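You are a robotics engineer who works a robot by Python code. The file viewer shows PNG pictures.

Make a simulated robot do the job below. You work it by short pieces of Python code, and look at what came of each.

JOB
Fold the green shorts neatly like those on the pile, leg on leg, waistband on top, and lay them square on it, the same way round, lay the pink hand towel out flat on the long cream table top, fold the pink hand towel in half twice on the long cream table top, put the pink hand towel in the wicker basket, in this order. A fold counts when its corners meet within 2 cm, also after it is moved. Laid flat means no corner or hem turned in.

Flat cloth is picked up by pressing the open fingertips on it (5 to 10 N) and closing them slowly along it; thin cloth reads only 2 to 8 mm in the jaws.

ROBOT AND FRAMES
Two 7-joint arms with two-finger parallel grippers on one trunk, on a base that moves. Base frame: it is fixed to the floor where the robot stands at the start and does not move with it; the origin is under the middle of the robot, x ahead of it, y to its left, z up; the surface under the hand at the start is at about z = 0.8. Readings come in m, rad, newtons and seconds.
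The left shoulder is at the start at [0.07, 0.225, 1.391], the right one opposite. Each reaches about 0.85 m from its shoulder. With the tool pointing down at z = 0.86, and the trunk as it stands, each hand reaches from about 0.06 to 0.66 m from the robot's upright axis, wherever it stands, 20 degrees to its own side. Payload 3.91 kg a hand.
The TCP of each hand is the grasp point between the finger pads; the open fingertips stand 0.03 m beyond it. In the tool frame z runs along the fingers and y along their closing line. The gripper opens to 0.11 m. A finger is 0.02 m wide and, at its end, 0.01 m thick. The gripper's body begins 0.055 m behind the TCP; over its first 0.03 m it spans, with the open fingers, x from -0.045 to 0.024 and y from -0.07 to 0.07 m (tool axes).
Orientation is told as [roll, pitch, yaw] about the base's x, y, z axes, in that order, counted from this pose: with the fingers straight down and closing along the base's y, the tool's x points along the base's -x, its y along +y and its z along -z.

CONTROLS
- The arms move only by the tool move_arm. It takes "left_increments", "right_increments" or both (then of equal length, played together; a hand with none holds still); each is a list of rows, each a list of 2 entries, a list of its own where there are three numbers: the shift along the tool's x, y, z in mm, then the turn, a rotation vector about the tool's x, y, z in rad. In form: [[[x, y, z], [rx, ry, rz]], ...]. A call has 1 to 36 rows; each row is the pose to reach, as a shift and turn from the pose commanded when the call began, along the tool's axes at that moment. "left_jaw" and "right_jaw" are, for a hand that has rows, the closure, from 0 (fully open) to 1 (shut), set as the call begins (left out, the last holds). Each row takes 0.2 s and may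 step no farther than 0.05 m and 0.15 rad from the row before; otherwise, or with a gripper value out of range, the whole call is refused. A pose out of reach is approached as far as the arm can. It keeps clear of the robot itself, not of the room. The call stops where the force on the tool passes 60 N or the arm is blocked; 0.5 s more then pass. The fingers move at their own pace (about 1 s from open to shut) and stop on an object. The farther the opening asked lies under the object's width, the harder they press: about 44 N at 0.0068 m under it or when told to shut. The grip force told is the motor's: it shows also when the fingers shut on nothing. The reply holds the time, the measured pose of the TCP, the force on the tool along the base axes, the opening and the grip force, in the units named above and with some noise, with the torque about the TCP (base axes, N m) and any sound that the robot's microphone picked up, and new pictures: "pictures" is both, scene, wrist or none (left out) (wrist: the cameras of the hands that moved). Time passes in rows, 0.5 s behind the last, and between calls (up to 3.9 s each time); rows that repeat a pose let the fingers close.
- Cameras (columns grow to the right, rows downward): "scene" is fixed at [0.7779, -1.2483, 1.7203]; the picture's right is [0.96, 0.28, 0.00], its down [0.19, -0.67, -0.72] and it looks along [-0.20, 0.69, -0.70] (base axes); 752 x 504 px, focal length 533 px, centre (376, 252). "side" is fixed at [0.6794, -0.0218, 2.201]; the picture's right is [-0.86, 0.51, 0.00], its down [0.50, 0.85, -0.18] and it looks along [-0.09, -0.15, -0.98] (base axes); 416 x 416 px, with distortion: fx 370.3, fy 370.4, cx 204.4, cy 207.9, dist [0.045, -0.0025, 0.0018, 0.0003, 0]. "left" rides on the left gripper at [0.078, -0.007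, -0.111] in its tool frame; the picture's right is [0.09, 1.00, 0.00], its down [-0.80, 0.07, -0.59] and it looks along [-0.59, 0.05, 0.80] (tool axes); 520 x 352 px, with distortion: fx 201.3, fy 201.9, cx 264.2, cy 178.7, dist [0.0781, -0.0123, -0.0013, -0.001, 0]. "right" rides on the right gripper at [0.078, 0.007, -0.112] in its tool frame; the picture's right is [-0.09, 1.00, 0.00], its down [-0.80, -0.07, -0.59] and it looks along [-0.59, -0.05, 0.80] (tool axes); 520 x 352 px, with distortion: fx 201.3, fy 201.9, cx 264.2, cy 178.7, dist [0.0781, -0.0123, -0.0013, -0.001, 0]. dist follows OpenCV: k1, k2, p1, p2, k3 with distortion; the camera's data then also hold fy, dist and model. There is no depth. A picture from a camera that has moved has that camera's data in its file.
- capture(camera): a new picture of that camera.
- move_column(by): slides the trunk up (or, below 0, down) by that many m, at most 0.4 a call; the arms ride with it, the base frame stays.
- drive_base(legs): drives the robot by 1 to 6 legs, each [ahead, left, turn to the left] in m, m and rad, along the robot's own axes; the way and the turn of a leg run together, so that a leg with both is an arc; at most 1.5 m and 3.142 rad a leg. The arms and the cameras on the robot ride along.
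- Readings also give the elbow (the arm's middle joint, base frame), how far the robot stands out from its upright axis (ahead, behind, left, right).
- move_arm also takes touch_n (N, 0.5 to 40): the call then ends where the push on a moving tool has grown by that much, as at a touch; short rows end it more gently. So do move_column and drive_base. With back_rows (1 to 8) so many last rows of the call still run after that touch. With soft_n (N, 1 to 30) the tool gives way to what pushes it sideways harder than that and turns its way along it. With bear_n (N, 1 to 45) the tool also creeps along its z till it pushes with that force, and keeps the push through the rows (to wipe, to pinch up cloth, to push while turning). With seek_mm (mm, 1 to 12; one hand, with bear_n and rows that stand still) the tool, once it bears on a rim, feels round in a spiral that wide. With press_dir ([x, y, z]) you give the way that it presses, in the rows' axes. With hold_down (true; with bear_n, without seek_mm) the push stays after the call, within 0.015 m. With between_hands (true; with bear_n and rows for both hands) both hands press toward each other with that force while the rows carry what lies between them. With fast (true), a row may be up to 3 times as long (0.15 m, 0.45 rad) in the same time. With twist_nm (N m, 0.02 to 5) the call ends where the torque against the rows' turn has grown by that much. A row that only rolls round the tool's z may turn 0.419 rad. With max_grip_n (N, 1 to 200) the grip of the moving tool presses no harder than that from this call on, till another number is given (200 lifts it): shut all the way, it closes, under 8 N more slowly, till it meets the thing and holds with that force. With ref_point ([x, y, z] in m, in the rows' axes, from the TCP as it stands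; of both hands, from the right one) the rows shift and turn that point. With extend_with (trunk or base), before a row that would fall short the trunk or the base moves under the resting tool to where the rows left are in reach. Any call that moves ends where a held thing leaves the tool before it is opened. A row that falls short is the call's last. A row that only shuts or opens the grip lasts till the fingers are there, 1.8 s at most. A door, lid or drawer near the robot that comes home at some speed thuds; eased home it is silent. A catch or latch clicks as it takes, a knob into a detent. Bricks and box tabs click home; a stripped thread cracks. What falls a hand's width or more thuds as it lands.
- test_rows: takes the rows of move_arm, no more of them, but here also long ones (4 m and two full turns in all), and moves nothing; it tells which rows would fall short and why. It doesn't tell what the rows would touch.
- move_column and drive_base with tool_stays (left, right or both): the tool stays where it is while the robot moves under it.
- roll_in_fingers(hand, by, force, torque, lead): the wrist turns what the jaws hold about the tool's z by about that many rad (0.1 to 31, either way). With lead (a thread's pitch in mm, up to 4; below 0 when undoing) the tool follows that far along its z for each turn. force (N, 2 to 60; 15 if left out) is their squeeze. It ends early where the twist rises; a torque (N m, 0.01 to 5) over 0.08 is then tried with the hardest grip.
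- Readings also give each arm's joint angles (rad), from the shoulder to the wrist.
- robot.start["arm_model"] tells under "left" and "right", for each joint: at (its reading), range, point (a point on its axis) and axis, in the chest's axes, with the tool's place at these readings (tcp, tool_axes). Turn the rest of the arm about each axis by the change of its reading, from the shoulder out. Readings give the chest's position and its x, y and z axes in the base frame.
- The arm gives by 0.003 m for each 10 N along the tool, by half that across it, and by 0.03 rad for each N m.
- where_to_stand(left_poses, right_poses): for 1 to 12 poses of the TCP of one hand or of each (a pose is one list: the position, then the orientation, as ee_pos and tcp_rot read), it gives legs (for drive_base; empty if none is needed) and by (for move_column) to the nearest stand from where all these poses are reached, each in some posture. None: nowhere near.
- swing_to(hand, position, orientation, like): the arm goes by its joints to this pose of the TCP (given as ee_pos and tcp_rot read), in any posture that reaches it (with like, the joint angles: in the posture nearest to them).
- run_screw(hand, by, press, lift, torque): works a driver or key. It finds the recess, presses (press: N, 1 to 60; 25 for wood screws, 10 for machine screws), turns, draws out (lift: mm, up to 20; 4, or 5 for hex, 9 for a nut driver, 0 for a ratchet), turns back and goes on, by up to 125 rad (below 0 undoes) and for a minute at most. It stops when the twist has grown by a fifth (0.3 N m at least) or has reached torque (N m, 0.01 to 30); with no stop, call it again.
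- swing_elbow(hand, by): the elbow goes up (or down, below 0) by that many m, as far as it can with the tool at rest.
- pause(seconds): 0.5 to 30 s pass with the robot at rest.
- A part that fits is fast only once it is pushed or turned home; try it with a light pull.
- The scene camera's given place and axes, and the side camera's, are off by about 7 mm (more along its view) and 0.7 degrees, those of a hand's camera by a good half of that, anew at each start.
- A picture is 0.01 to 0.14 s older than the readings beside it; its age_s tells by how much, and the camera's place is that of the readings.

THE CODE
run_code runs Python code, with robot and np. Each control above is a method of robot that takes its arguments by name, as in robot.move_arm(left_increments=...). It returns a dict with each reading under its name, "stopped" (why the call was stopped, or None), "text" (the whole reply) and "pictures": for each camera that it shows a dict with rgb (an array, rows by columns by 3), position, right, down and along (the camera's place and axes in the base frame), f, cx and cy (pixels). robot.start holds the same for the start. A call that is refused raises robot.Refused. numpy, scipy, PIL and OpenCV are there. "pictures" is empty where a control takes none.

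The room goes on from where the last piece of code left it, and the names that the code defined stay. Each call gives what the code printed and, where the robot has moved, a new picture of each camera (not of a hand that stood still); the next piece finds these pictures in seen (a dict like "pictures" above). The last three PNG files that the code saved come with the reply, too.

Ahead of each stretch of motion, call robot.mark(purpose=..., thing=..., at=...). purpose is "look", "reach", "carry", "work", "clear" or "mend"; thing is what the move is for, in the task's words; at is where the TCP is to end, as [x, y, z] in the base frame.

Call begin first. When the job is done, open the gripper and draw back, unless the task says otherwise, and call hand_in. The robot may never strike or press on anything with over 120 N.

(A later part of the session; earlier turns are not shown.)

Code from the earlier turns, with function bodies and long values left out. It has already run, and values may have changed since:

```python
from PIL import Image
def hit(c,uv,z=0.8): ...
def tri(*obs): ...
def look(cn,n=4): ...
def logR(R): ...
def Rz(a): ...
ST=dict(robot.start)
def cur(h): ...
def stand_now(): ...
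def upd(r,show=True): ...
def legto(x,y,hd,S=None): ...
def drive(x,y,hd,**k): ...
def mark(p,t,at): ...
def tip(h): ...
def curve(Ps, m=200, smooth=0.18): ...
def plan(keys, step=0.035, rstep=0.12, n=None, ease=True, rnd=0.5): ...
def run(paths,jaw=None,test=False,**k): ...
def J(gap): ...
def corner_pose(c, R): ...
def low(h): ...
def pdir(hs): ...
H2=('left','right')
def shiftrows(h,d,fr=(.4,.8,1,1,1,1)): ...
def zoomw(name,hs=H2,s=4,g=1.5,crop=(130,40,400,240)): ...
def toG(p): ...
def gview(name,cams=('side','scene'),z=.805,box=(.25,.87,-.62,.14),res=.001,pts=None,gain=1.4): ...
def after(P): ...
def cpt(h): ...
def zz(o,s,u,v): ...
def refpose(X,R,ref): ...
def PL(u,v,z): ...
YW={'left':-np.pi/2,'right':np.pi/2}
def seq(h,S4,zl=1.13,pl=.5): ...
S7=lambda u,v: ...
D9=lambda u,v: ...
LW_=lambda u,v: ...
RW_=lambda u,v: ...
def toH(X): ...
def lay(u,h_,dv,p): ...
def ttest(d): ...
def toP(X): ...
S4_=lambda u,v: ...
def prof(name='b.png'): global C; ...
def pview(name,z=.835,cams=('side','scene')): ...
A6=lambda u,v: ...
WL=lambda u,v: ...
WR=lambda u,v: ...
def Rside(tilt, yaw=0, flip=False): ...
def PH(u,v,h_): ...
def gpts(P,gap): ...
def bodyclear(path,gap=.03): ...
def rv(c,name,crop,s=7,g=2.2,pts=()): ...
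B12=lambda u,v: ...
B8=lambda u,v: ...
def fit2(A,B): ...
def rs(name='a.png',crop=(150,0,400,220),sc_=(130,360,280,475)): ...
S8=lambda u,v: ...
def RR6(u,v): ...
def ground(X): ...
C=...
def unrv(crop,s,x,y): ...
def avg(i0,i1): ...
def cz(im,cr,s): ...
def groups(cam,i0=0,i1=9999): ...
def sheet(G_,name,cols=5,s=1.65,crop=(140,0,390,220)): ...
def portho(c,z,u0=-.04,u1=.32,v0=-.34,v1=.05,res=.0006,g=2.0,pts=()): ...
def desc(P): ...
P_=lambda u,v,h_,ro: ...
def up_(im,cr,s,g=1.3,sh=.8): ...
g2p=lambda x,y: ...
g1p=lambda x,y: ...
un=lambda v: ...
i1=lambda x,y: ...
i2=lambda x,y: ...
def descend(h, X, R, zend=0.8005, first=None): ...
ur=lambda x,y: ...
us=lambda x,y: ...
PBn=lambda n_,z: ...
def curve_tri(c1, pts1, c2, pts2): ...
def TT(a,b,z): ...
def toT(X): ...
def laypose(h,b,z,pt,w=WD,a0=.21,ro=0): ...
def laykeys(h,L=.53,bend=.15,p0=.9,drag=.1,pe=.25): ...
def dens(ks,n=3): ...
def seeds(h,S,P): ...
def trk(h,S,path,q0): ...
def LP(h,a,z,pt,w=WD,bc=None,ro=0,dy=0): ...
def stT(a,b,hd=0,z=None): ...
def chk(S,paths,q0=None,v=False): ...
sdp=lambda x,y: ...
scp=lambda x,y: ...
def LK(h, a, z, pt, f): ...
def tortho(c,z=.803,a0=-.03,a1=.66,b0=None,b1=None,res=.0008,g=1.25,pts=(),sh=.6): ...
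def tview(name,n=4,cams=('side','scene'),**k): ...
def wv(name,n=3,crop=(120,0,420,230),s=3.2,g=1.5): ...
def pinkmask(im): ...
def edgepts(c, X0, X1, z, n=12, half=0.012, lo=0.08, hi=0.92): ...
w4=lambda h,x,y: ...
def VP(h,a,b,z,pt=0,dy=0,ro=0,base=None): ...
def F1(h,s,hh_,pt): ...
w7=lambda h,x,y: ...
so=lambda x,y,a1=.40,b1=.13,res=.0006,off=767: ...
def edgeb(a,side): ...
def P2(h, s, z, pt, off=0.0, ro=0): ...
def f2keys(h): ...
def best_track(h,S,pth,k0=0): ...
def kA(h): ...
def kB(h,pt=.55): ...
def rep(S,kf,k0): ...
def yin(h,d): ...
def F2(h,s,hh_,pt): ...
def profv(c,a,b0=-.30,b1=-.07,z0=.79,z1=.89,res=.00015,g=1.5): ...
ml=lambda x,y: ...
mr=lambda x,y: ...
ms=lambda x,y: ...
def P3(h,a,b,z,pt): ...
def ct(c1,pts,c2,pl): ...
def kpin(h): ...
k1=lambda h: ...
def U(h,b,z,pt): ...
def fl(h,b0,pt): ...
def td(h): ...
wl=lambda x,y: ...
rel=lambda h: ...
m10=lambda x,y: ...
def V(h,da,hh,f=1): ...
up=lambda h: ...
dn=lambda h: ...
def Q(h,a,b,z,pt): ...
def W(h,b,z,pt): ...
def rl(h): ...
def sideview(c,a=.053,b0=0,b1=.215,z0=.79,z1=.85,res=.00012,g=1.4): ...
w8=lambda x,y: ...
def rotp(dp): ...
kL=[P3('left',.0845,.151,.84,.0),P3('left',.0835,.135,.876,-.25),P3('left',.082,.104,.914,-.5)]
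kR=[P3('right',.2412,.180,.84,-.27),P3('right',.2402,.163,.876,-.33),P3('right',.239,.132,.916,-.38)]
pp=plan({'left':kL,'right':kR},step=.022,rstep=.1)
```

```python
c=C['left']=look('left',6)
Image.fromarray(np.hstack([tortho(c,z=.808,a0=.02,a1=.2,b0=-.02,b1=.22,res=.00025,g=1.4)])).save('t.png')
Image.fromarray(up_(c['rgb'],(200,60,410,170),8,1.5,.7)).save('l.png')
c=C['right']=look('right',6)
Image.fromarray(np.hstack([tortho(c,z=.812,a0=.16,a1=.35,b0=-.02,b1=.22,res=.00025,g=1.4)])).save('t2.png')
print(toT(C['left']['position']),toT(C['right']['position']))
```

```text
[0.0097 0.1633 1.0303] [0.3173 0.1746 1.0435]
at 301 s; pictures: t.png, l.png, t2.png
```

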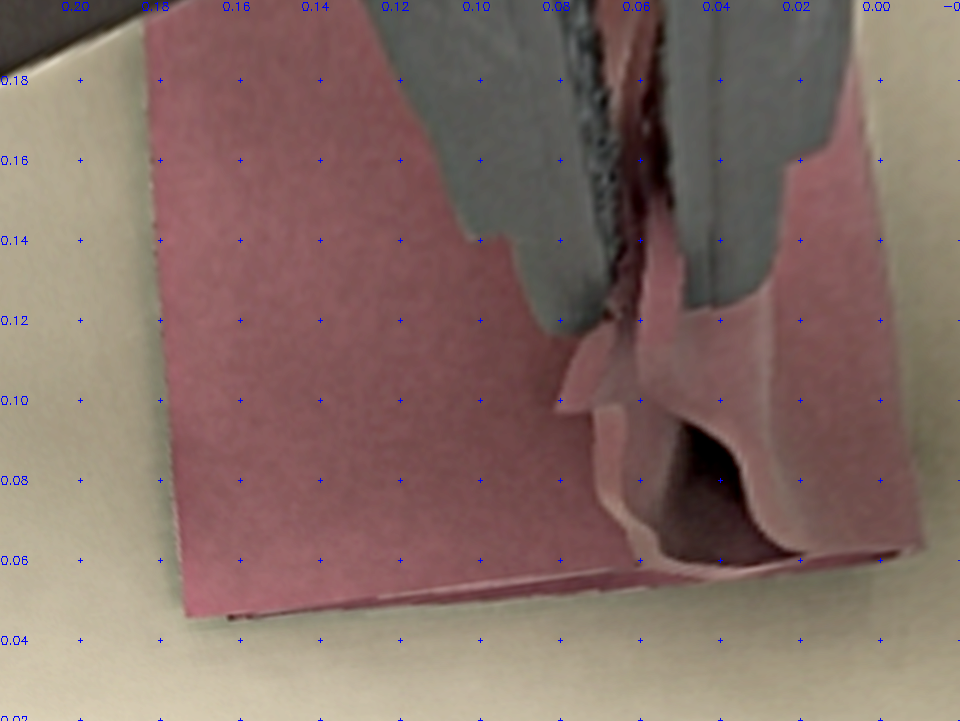

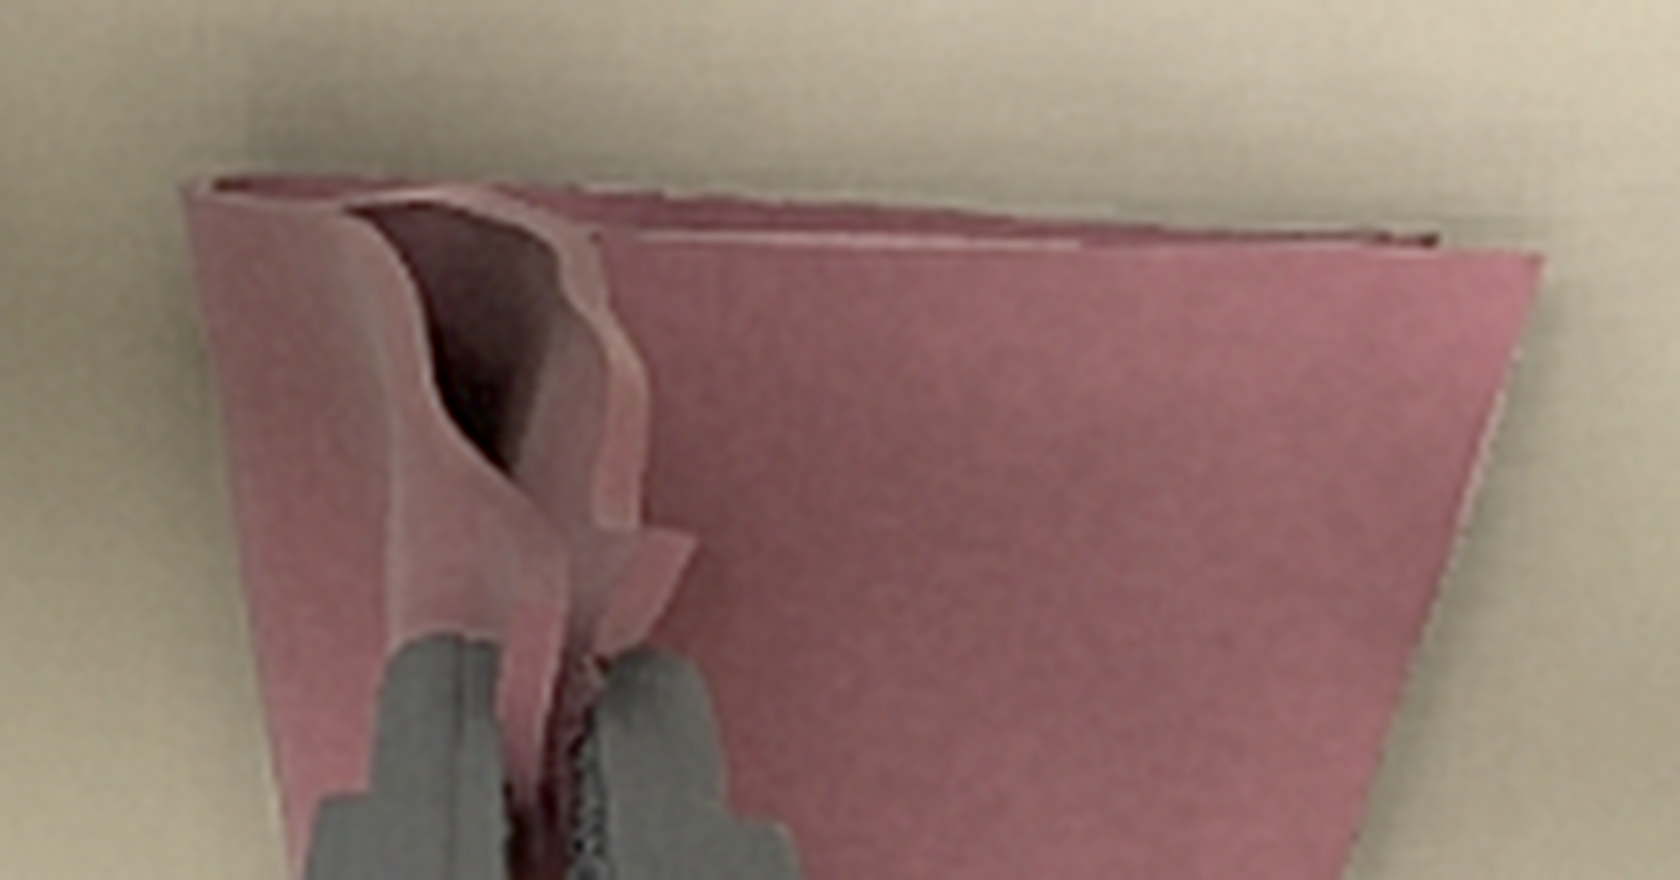

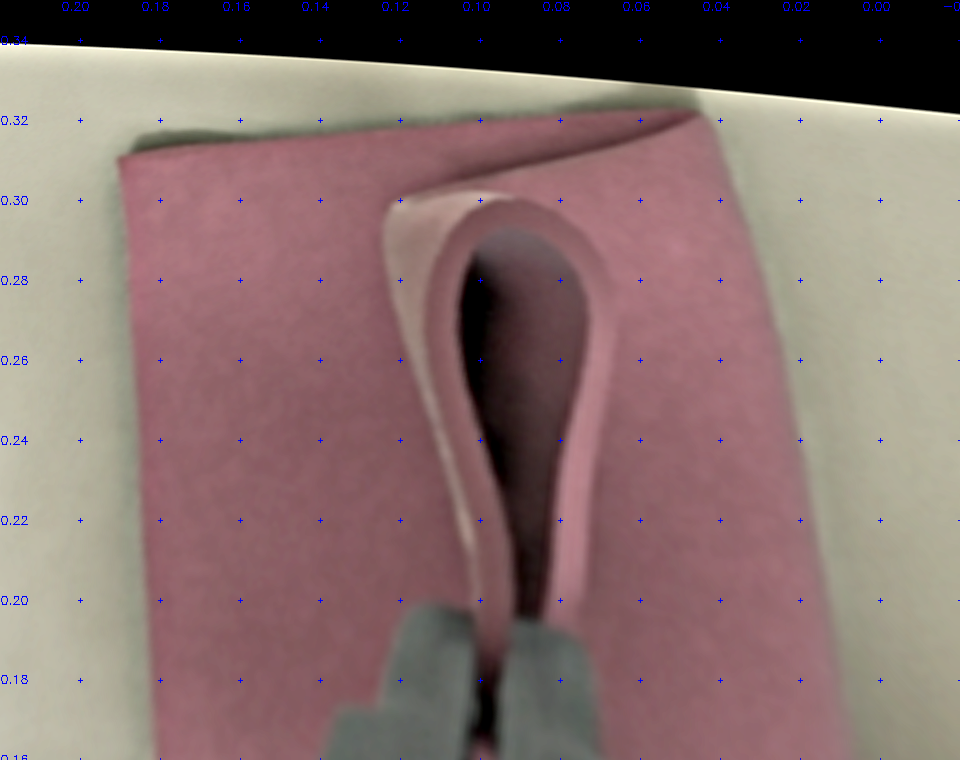

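```python
tview('t.png',6,a0=-.03,a1=.40,b0=-.05,b1=.30,res=.0006,z=.812)
c=C['left']
def l8(x,y): return np.array([200+(x+.5)/8-.5,60+(y+.5)/8-.5])
for nm,xy,z in [('apex',(183,186),.812),('apex',(183,186),.818),('B',(1545,256),.8095),('C',(1440,238),.8045),('Dbend',(370,215),.825),('Abend',(520,200),.818)]:
    print(nm,z,np.round(toT(hit(c,l8(*xy),z)),4))
def s8(x,y): return np.array([320+(x+.5)/8-.5,80+(y+.5)/8-.5])
print(tri((c,l8(183,186)),(C['scene'],s8(103,570))));print(toT(tri((c,l8(183,186)),(C['scene'],s8(103,570)))[0]))
Image.fromarray(sideview(c,a=.056,b0=-.02,b1=.19,z0=.79,z1=.92,res=.00016)).save('sv.png')
```

```text
apex 0.812 [ 0.0618 -0.0074  0.812 ]
apex 0.818 [ 0.0604 -0.0027  0.818 ]
B 0.8095 [0.0456 0.1737 0.8095]
C 0.8045 [0.0459 0.1633 0.8045]
Dbend 0.825 [0.0577 0.0343 0.825 ]
Abend 0.818 [0.054  0.0537 0.818 ]
(array([ 0.2954, -0.0082,  0.8151]), [array([0.2, 0.6]), array([-0.2, -0. ])])
[ 0.0616 -0.0047  0.8151]
at 301 s; pictures: t.png, sv.png
```

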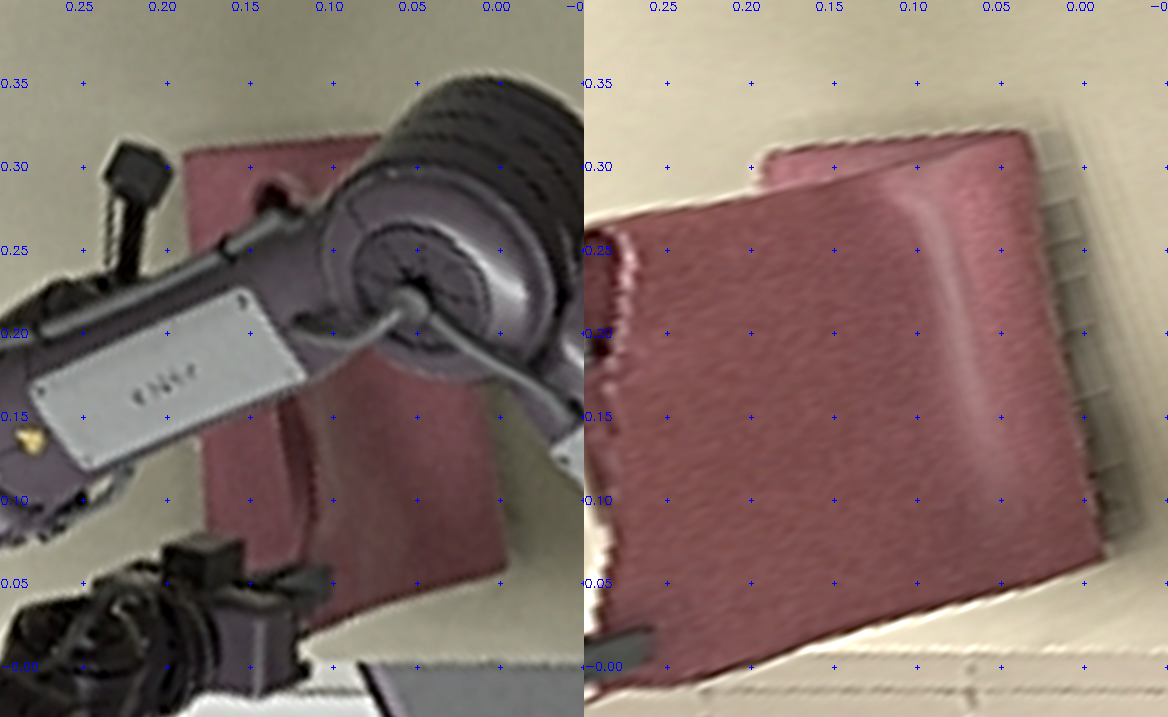

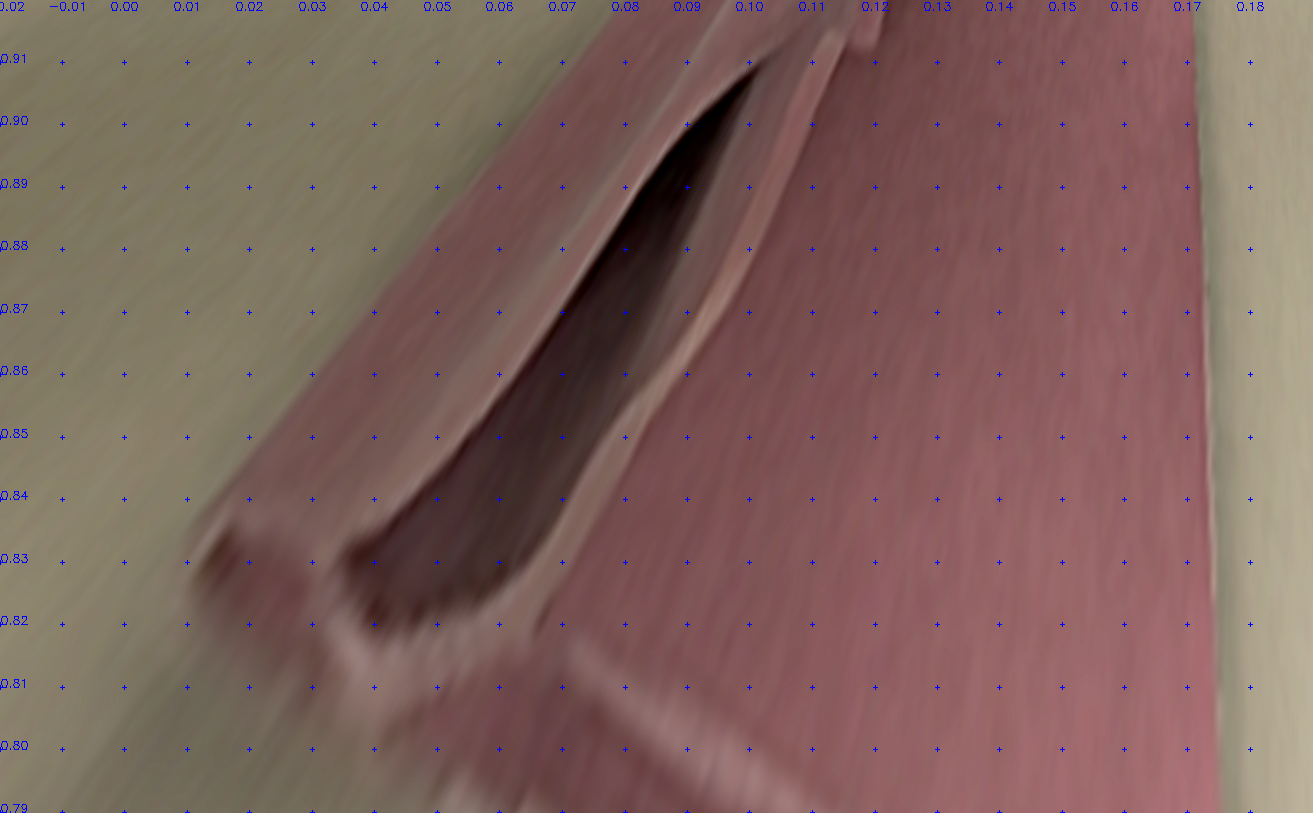

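```python
kL=[P3('left',.085,.075,.938,-.5),P3('left',.088,.045,.953,-.45)]
kR=[P3('right',.242,.095,.948,-.36),P3('right',.245,.056,.969,-.33)]
pu=plan({'left':kL,'right':kR},step=.022,rstep=.1)
print(len(pu['left']),ttest(pu));print(chk(stand_now(),pu))
kL2=[P3('left',.0868,.068,.929,-.5),P3('left',.0848,.099,.900,-.5),P3('left',.083,.125,.867,-.5),P3('left',.082,.140,.838,-.5)]
kR2=[P3('right',.2445,.083,.944,-.36),P3('right',.242,.119,.912,-.38),P3('right',.240,.149,.873,-.38),P3('right',.239,.167,.838,-.38)]
pa=plan({'left':kL+kL2,'right':kR+kR2},step=.022,rstep=.1)
print(len(pa['left']),ttest(pa));print(chk(stand_now(),pa))
```

```text
7 every row is in reach
({'left': 0.0, 'right': 0.0}, array([0.045, 0.098]), {'left': 0.36, 'right': 0.17})
15 every row is in reach
({'left': 0.0, 'right': 0.0}, array([0.045, 0.109]), {'left': 0.36, 'right': 0.15})
at 301 s; pictures: scene, side
```

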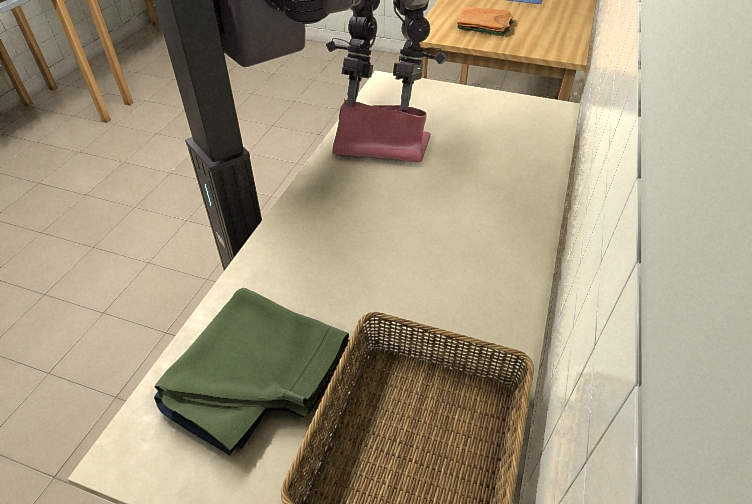

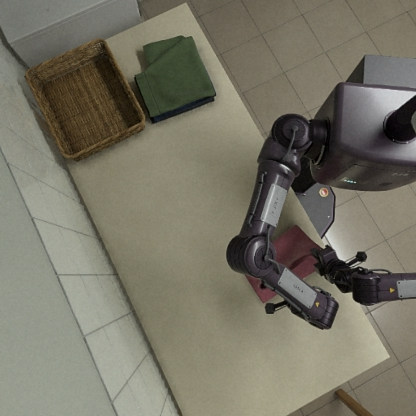

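```python
mark('mend','pink hand towel',pu['left'][-1][0])
run(pu)
for h in H2: print(h,np.round(toT(tip(h)),4),ST[h+'_finger_gap'],ST[h+'_force'])
c=C['left']=look('left',6)
Image.fromarray(up_(c['rgb'],(200,60,430,190),7,1.5,.7)).save('l.png')
C['scene']=look('scene',4)
Image.fromarray(up_(C['scene']['rgb'],(320,80,450,175),8,1.3,.6)).save('s.png')
Image.fromarray(np.hstack([tortho(c,z=.808,a0=.02,a1=.2,b0=-.04,b1=.20,res=.00025,g=1.4)])).save('t.png')
```

```text
t 303.7 stopped: None base [0.1121, -0.1232, 0.915] chest z 1.3355
  left [0.3263, 0.0531, 0.9803] [-0.452, 0.002, -0.079] F [3.2, 2.7, -2.6] gap 0.0064 29.2 q [1.381, 0.251, -1.763, 1.873, -1.138, 0.124, 2.173]
  right [0.483, 0.0516, 0.9975] [0.333, 0.0, 3.058] F [0.4, 0.2, -2.9] gap 0.0027 44.1 q [1.827, 0.56, -2.182, 1.939, -1.304, 0.26, 0.717]
  >> ["left joints allow a turn about the tool's z of: [5.585, -0.873]", "right joints allow a turn about the tool's z of: [2.269, -3.84]"]
left [0.0887 0.0452 0.9533] 0.0064 [3.2, 2.7, -2.6]
right [0.2453 0.0559 0.9691] 0.0027 [0.4, 0.2, -2.9]
at 304 s; pictures: scene, right, left, side, l.png, s.png, t.png
```

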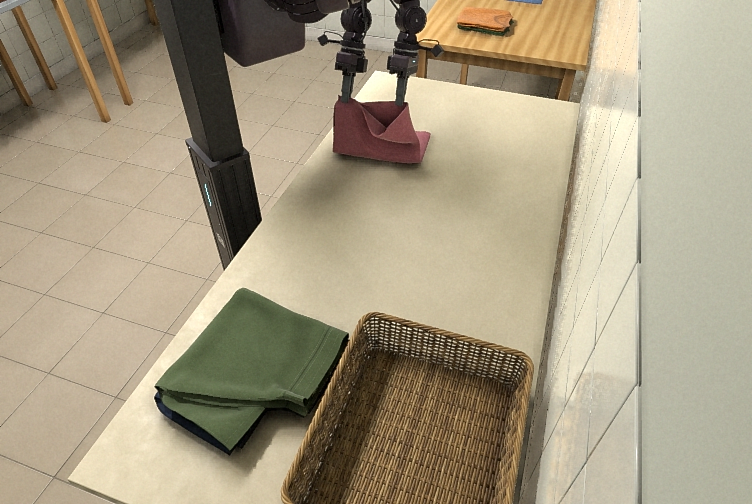

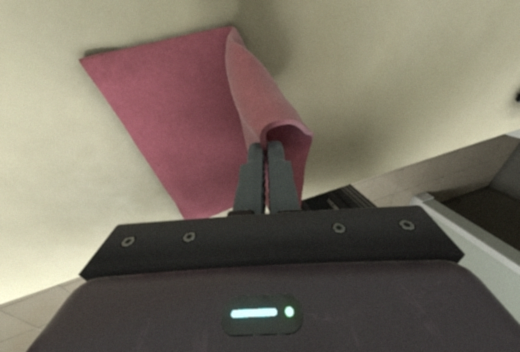

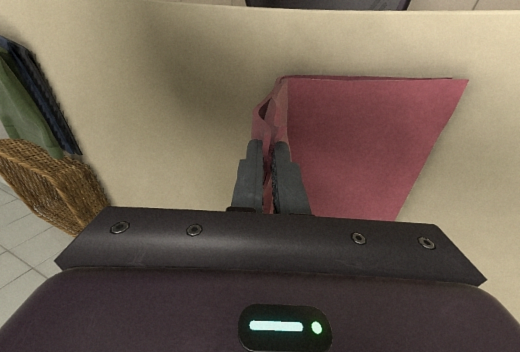

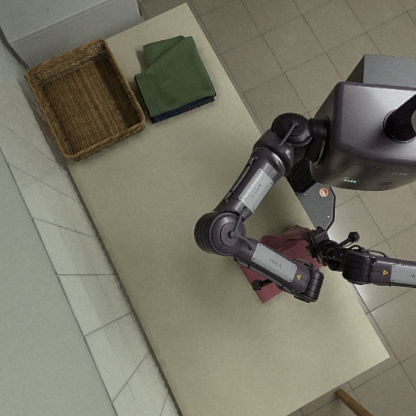

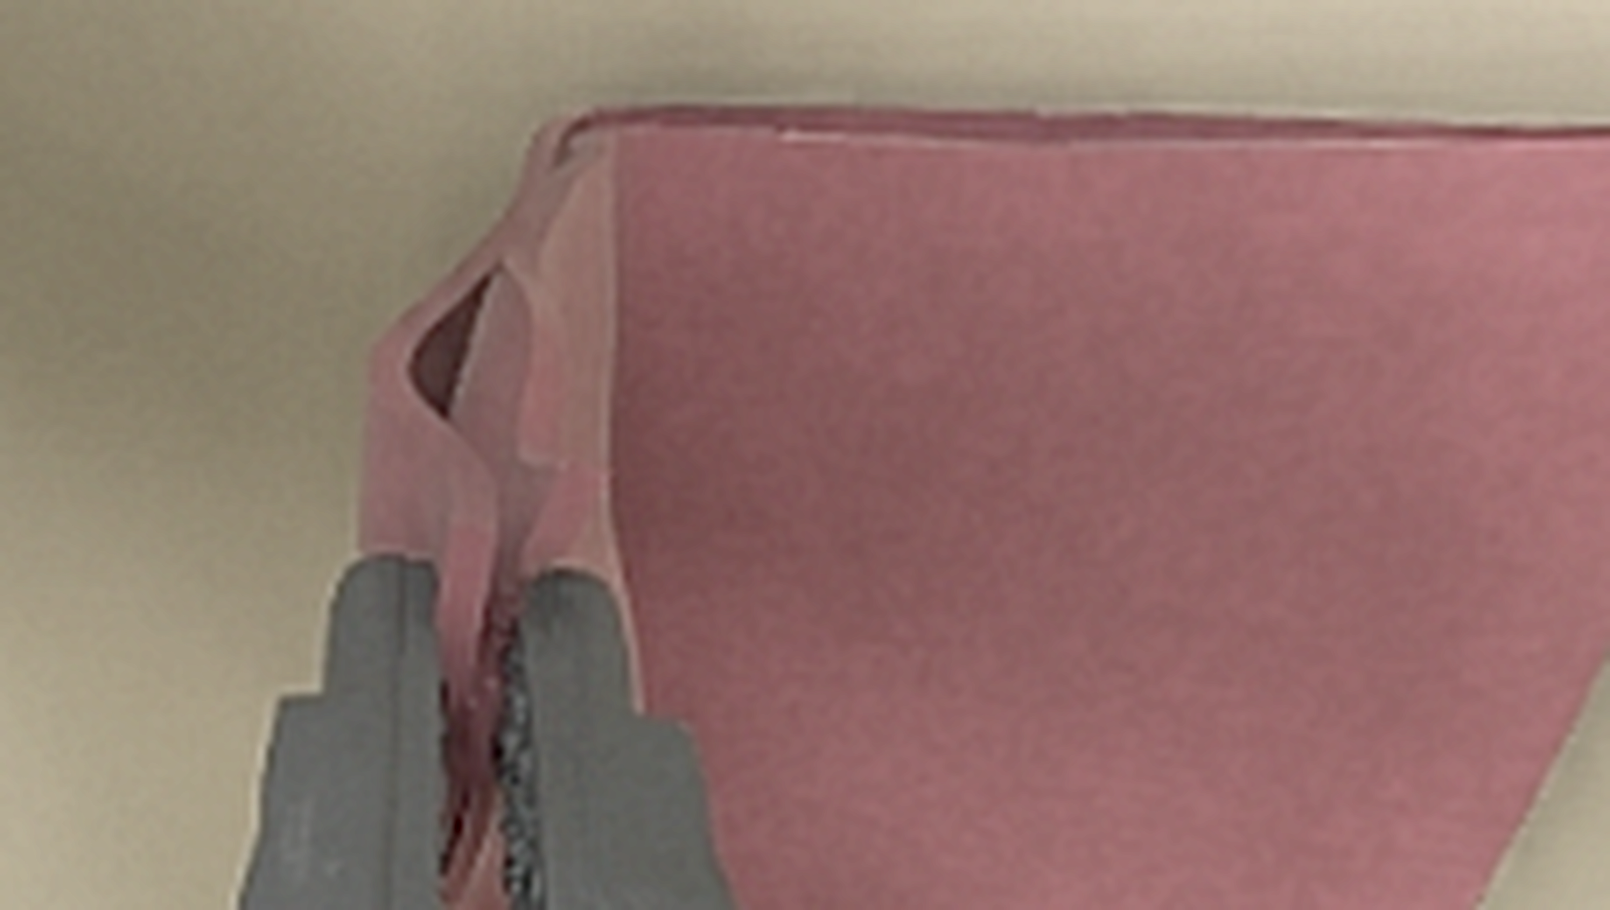

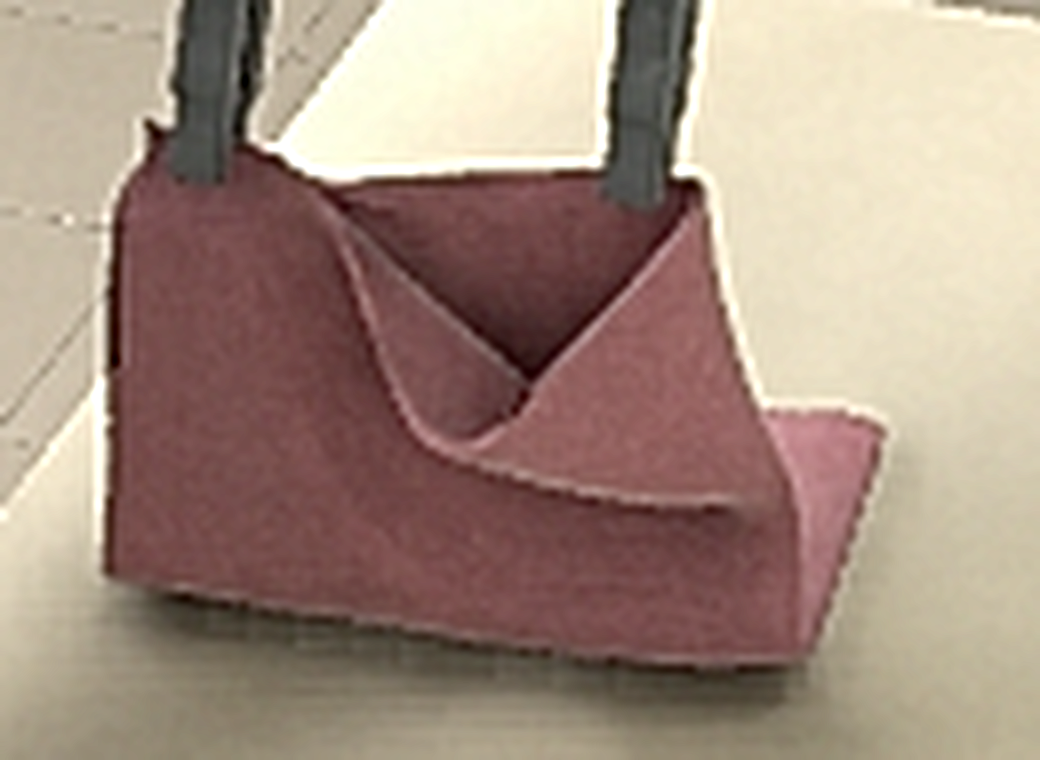

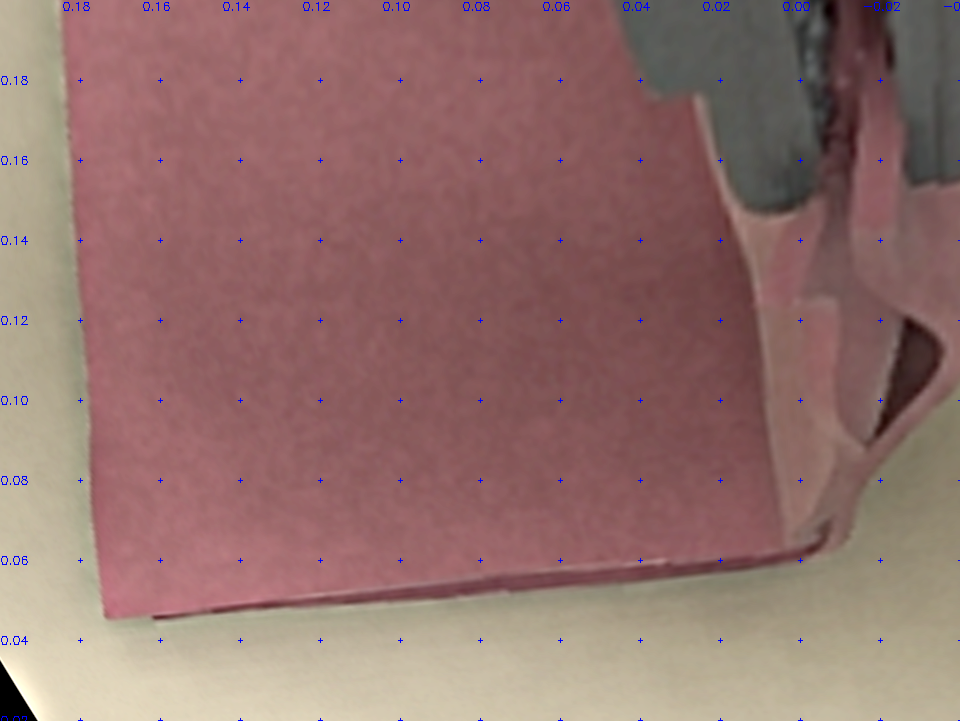

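```python
kL2=[P3('left',.0868,.070,.932,-.5),P3('left',.0848,.103,.900,-.5)]
kR2=[P3('right',.2445,.087,.948,-.36),P3('right',.242,.126,.912,-.38)]
pd=plan({'left':kL2,'right':kR2},step=.022,rstep=.1)
mark('mend','pink hand towel',pd['left'][-1][0])
run(pd)
for h in H2: print(h,np.round(toT(tip(h)),4),ST[h+'_finger_gap'],ST[h+'_force'])
c=C['left']=look('left',6)
Image.fromarray(up_(c['rgb'],(200,60,430,190),7,1.5,.7)).save('l.png')
C['scene']=look('scene',4)
Image.fromarray(up_(C['scene']['rgb'],(320,80,450,175),8,1.3,.6)).save('s.png')
Image.fromarray(np.hstack([tortho(c,z=.808,a0=.02,a1=.2,b0=-.04,b1=.20,res=.00025,g=1.4)])).save('t.png')
```

```text
t 306.1 stopped: None base [0.1121, -0.1232, 0.915] chest z 1.3347
  left [0.3252, 0.1126, 0.9261] [-0.501, -0.004, -0.08] F [2.7, 2.3, -0.7] gap 0.0064 29.2 q [1.34, 0.328, -1.864, 1.695, -1.056, 0.204, 1.918]
  right [0.483, 0.1242, 0.9397] [0.379, 0.0, 3.061] F [1.5, -0.3, -1.6] gap 0.0027 43.5 q [1.656, 0.279, -2.204, 1.511, -1.278, 0.339, 0.599]
  >> ["left joints allow a turn about the tool's z of: [5.236, -1.222]", "right joints allow a turn about the tool's z of: [2.443, -3.665]"]
left [0.0843 0.1032 0.8998] 0.0064 [2.7, 2.3, -0.7]
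right [0.2412 0.1271 0.9118] 0.0027 [1.5, -0.3, -1.6]
at 306 s; pictures: scene, right, left, side, l.png, s.png, t.png
```

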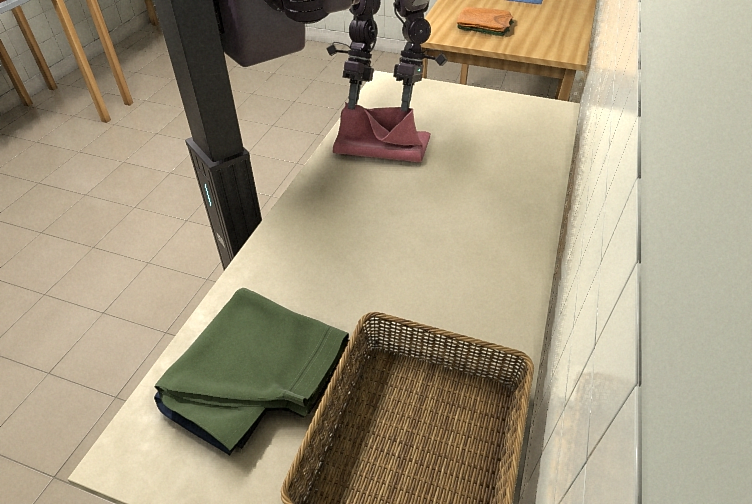

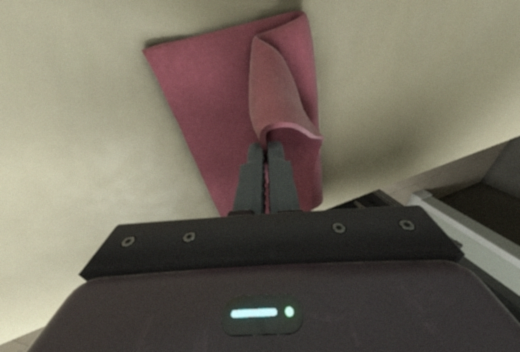

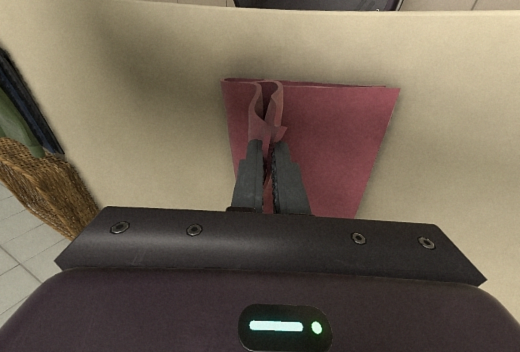

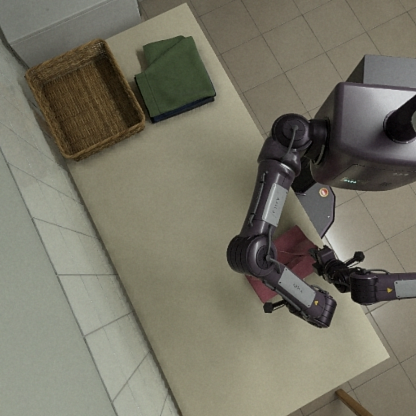

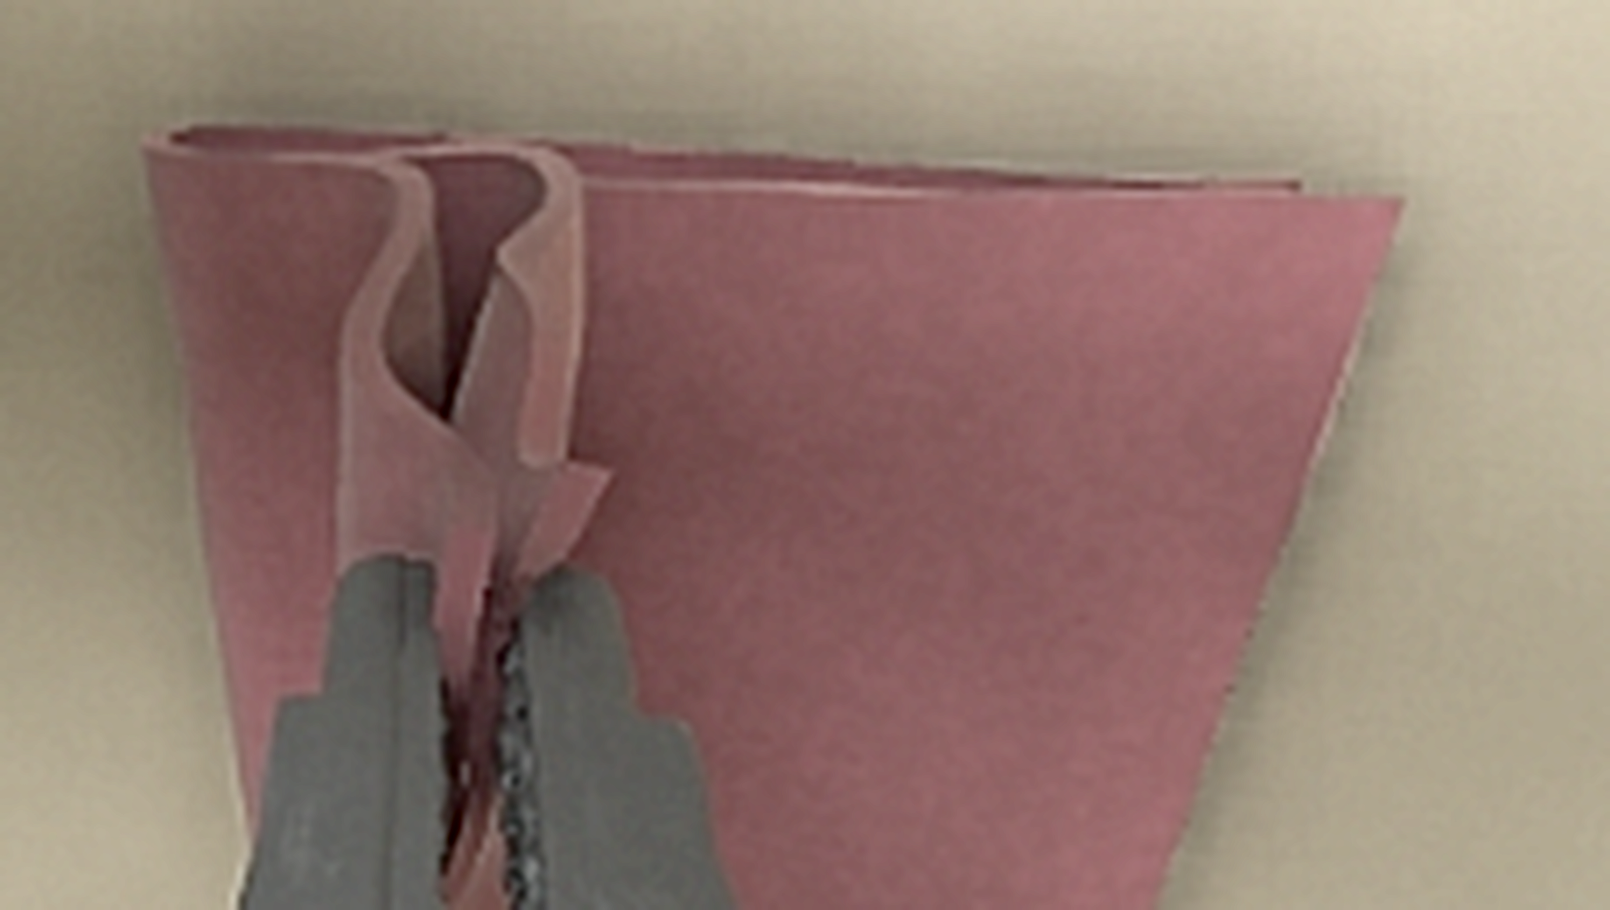

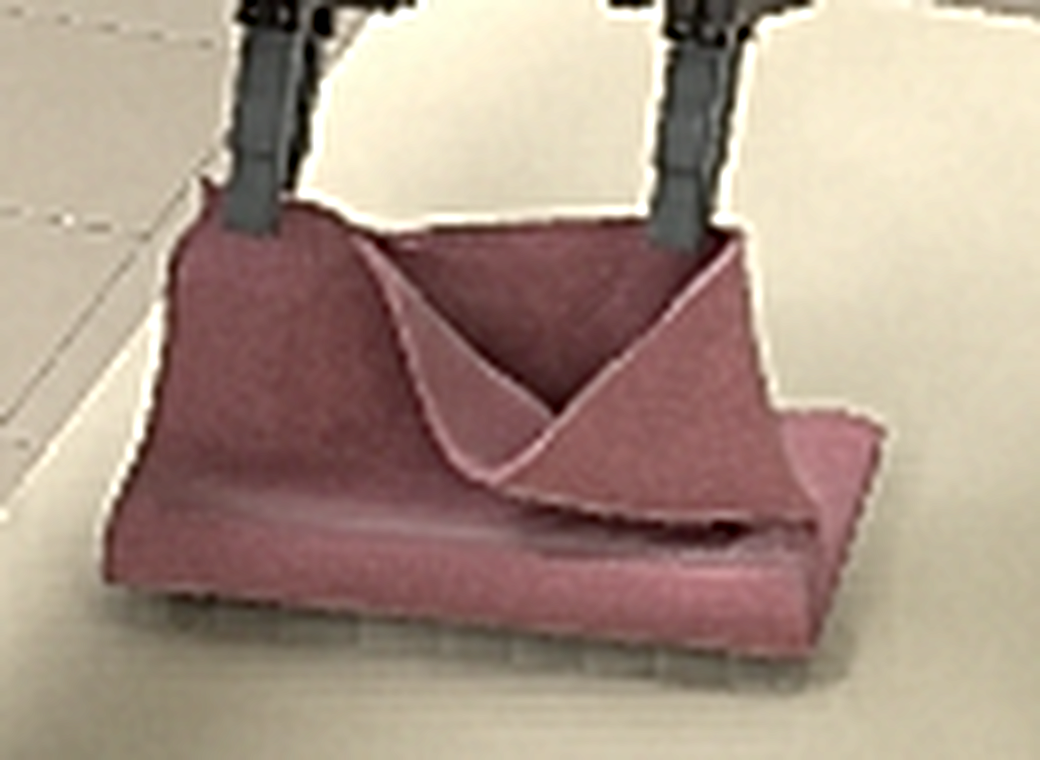

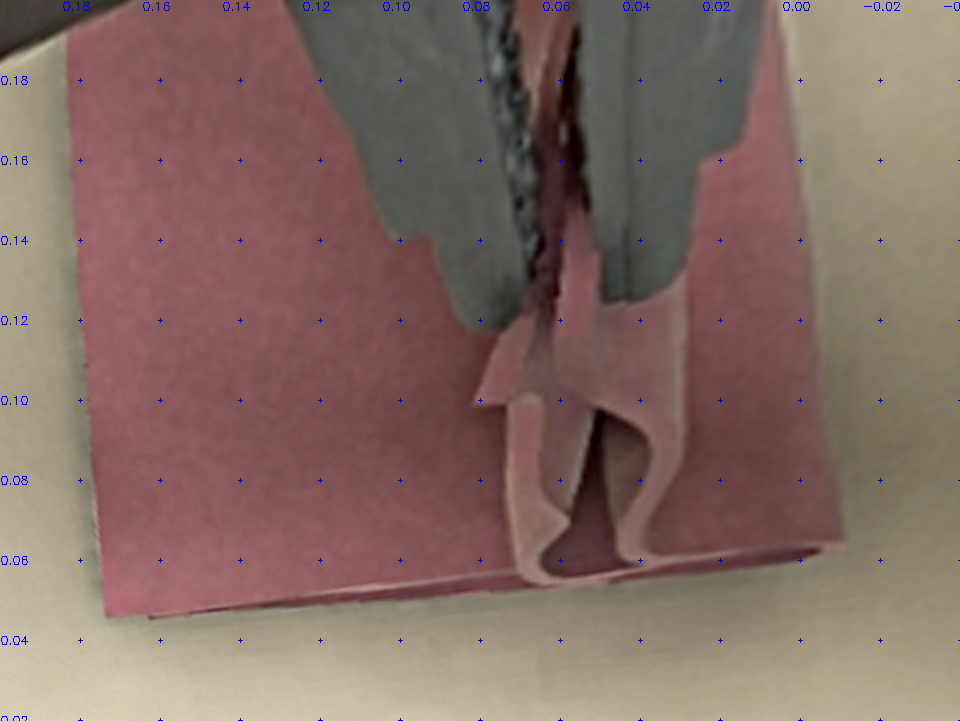

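```python
kL=[P3('left',.0868,.068,.938,-.5),P3('left',.090,.022,.948,-.45),P3('left',.0905,.012,.938,-.42),P3('left',.0885,.045,.925,-.47),P3('left',.0868,.070,.910,-.5),P3('left',.085,.095,.888,-.5)]
kR=[P3('right',.2435,.087,.953,-.36),P3('right',.247,.036,.964,-.33),P3('right',.2475,.026,.954,-.33),P3('right',.2455,.058,.941,-.35),P3('right',.244,.084,.925,-.37),P3('right',.2425,.112,.900,-.38)]
pa=plan({'left':kL,'right':kR},step=.022,rstep=.1,rnd=.3)
print(len(pa['left']),ttest(pa));print(chk(stand_now(),pa))
for p,R in pa['left']: print(np.round(toT(p+.03*R[:,2]),3))
```

```text
13 every row is in reach
({'left': 0.0, 'right': 0.0}, array([0.046, 0.083]), {'left': 0.35, 'right': 0.18})
[0.085 0.099 0.904]
[0.085 0.089 0.915]
[0.086 0.077 0.929]
[0.087 0.062 0.939]
[0.088 0.044 0.943]
[0.09  0.026 0.946]
[0.09  0.019 0.938]
[0.089 0.032 0.93 ]
[0.088 0.05  0.922]
[0.087 0.066 0.912]
[0.086 0.081 0.9  ]
[0.085 0.091 0.891]
[0.085 0.095 0.888]
at 306 s; pictures: scene, side
```

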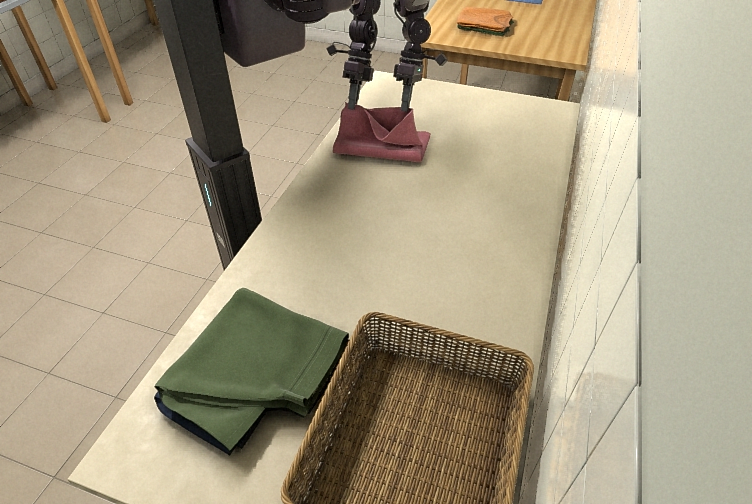

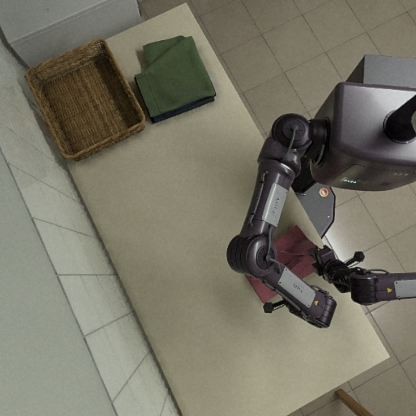

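```python
mark('mend','pink hand towel',pa['left'][-1][0])
run(pa)
for h in H2: print(h,np.round(toT(tip(h)),4),ST[h+'_finger_gap'],ST[h+'_force'])
c=C['left']=look('left',6)
Image.fromarray(up_(c['rgb'],(200,60,430,190),7,1.5,.7)).save('l.png')
C['scene']=look('scene',4)
Image.fromarray(up_(C['scene']['rgb'],(320,80,450,175),8,1.3,.6)).save('s.png')
Image.fromarray(np.hstack([tortho(c,z=.808,a0=.02,a1=.2,b0=-.04,b1=.20,res=.00025,g=1.4)])).save('t.png')
```

```text
t 309.6 stopped: None base [0.1121, -0.1232, 0.915] chest z 1.3346
  left [0.3255, 0.1045, 0.9145] [-0.501, 0.0, -0.086] F [4.3, 1.3, -2.6] gap 0.0064 29.4 q [1.318, 0.304, -1.878, 1.674, -1.042, 0.188, 1.915]
  right [0.4834, 0.1093, 0.9278] [0.379, 0.003, 3.06] F [-0.1, -0.4, -1.0] gap 0.0027 43.5 q [1.644, 0.305, -2.227, 1.553, -1.246, 0.305, 0.621]
  >> ["left joints allow a turn about the tool's z of: [5.236, -1.222]", "right joints allow a turn about the tool's z of: [2.443, -3.665]"]
left [0.0849 0.0951 0.8882] 0.0064 [4.3, 1.3, -2.6]
right [0.2425 0.1122 0.8999] 0.0027 [-0.1, -0.4, -1.0]
at 310 s; pictures: scene, right, left, side, l.png, s.png, t.png
```

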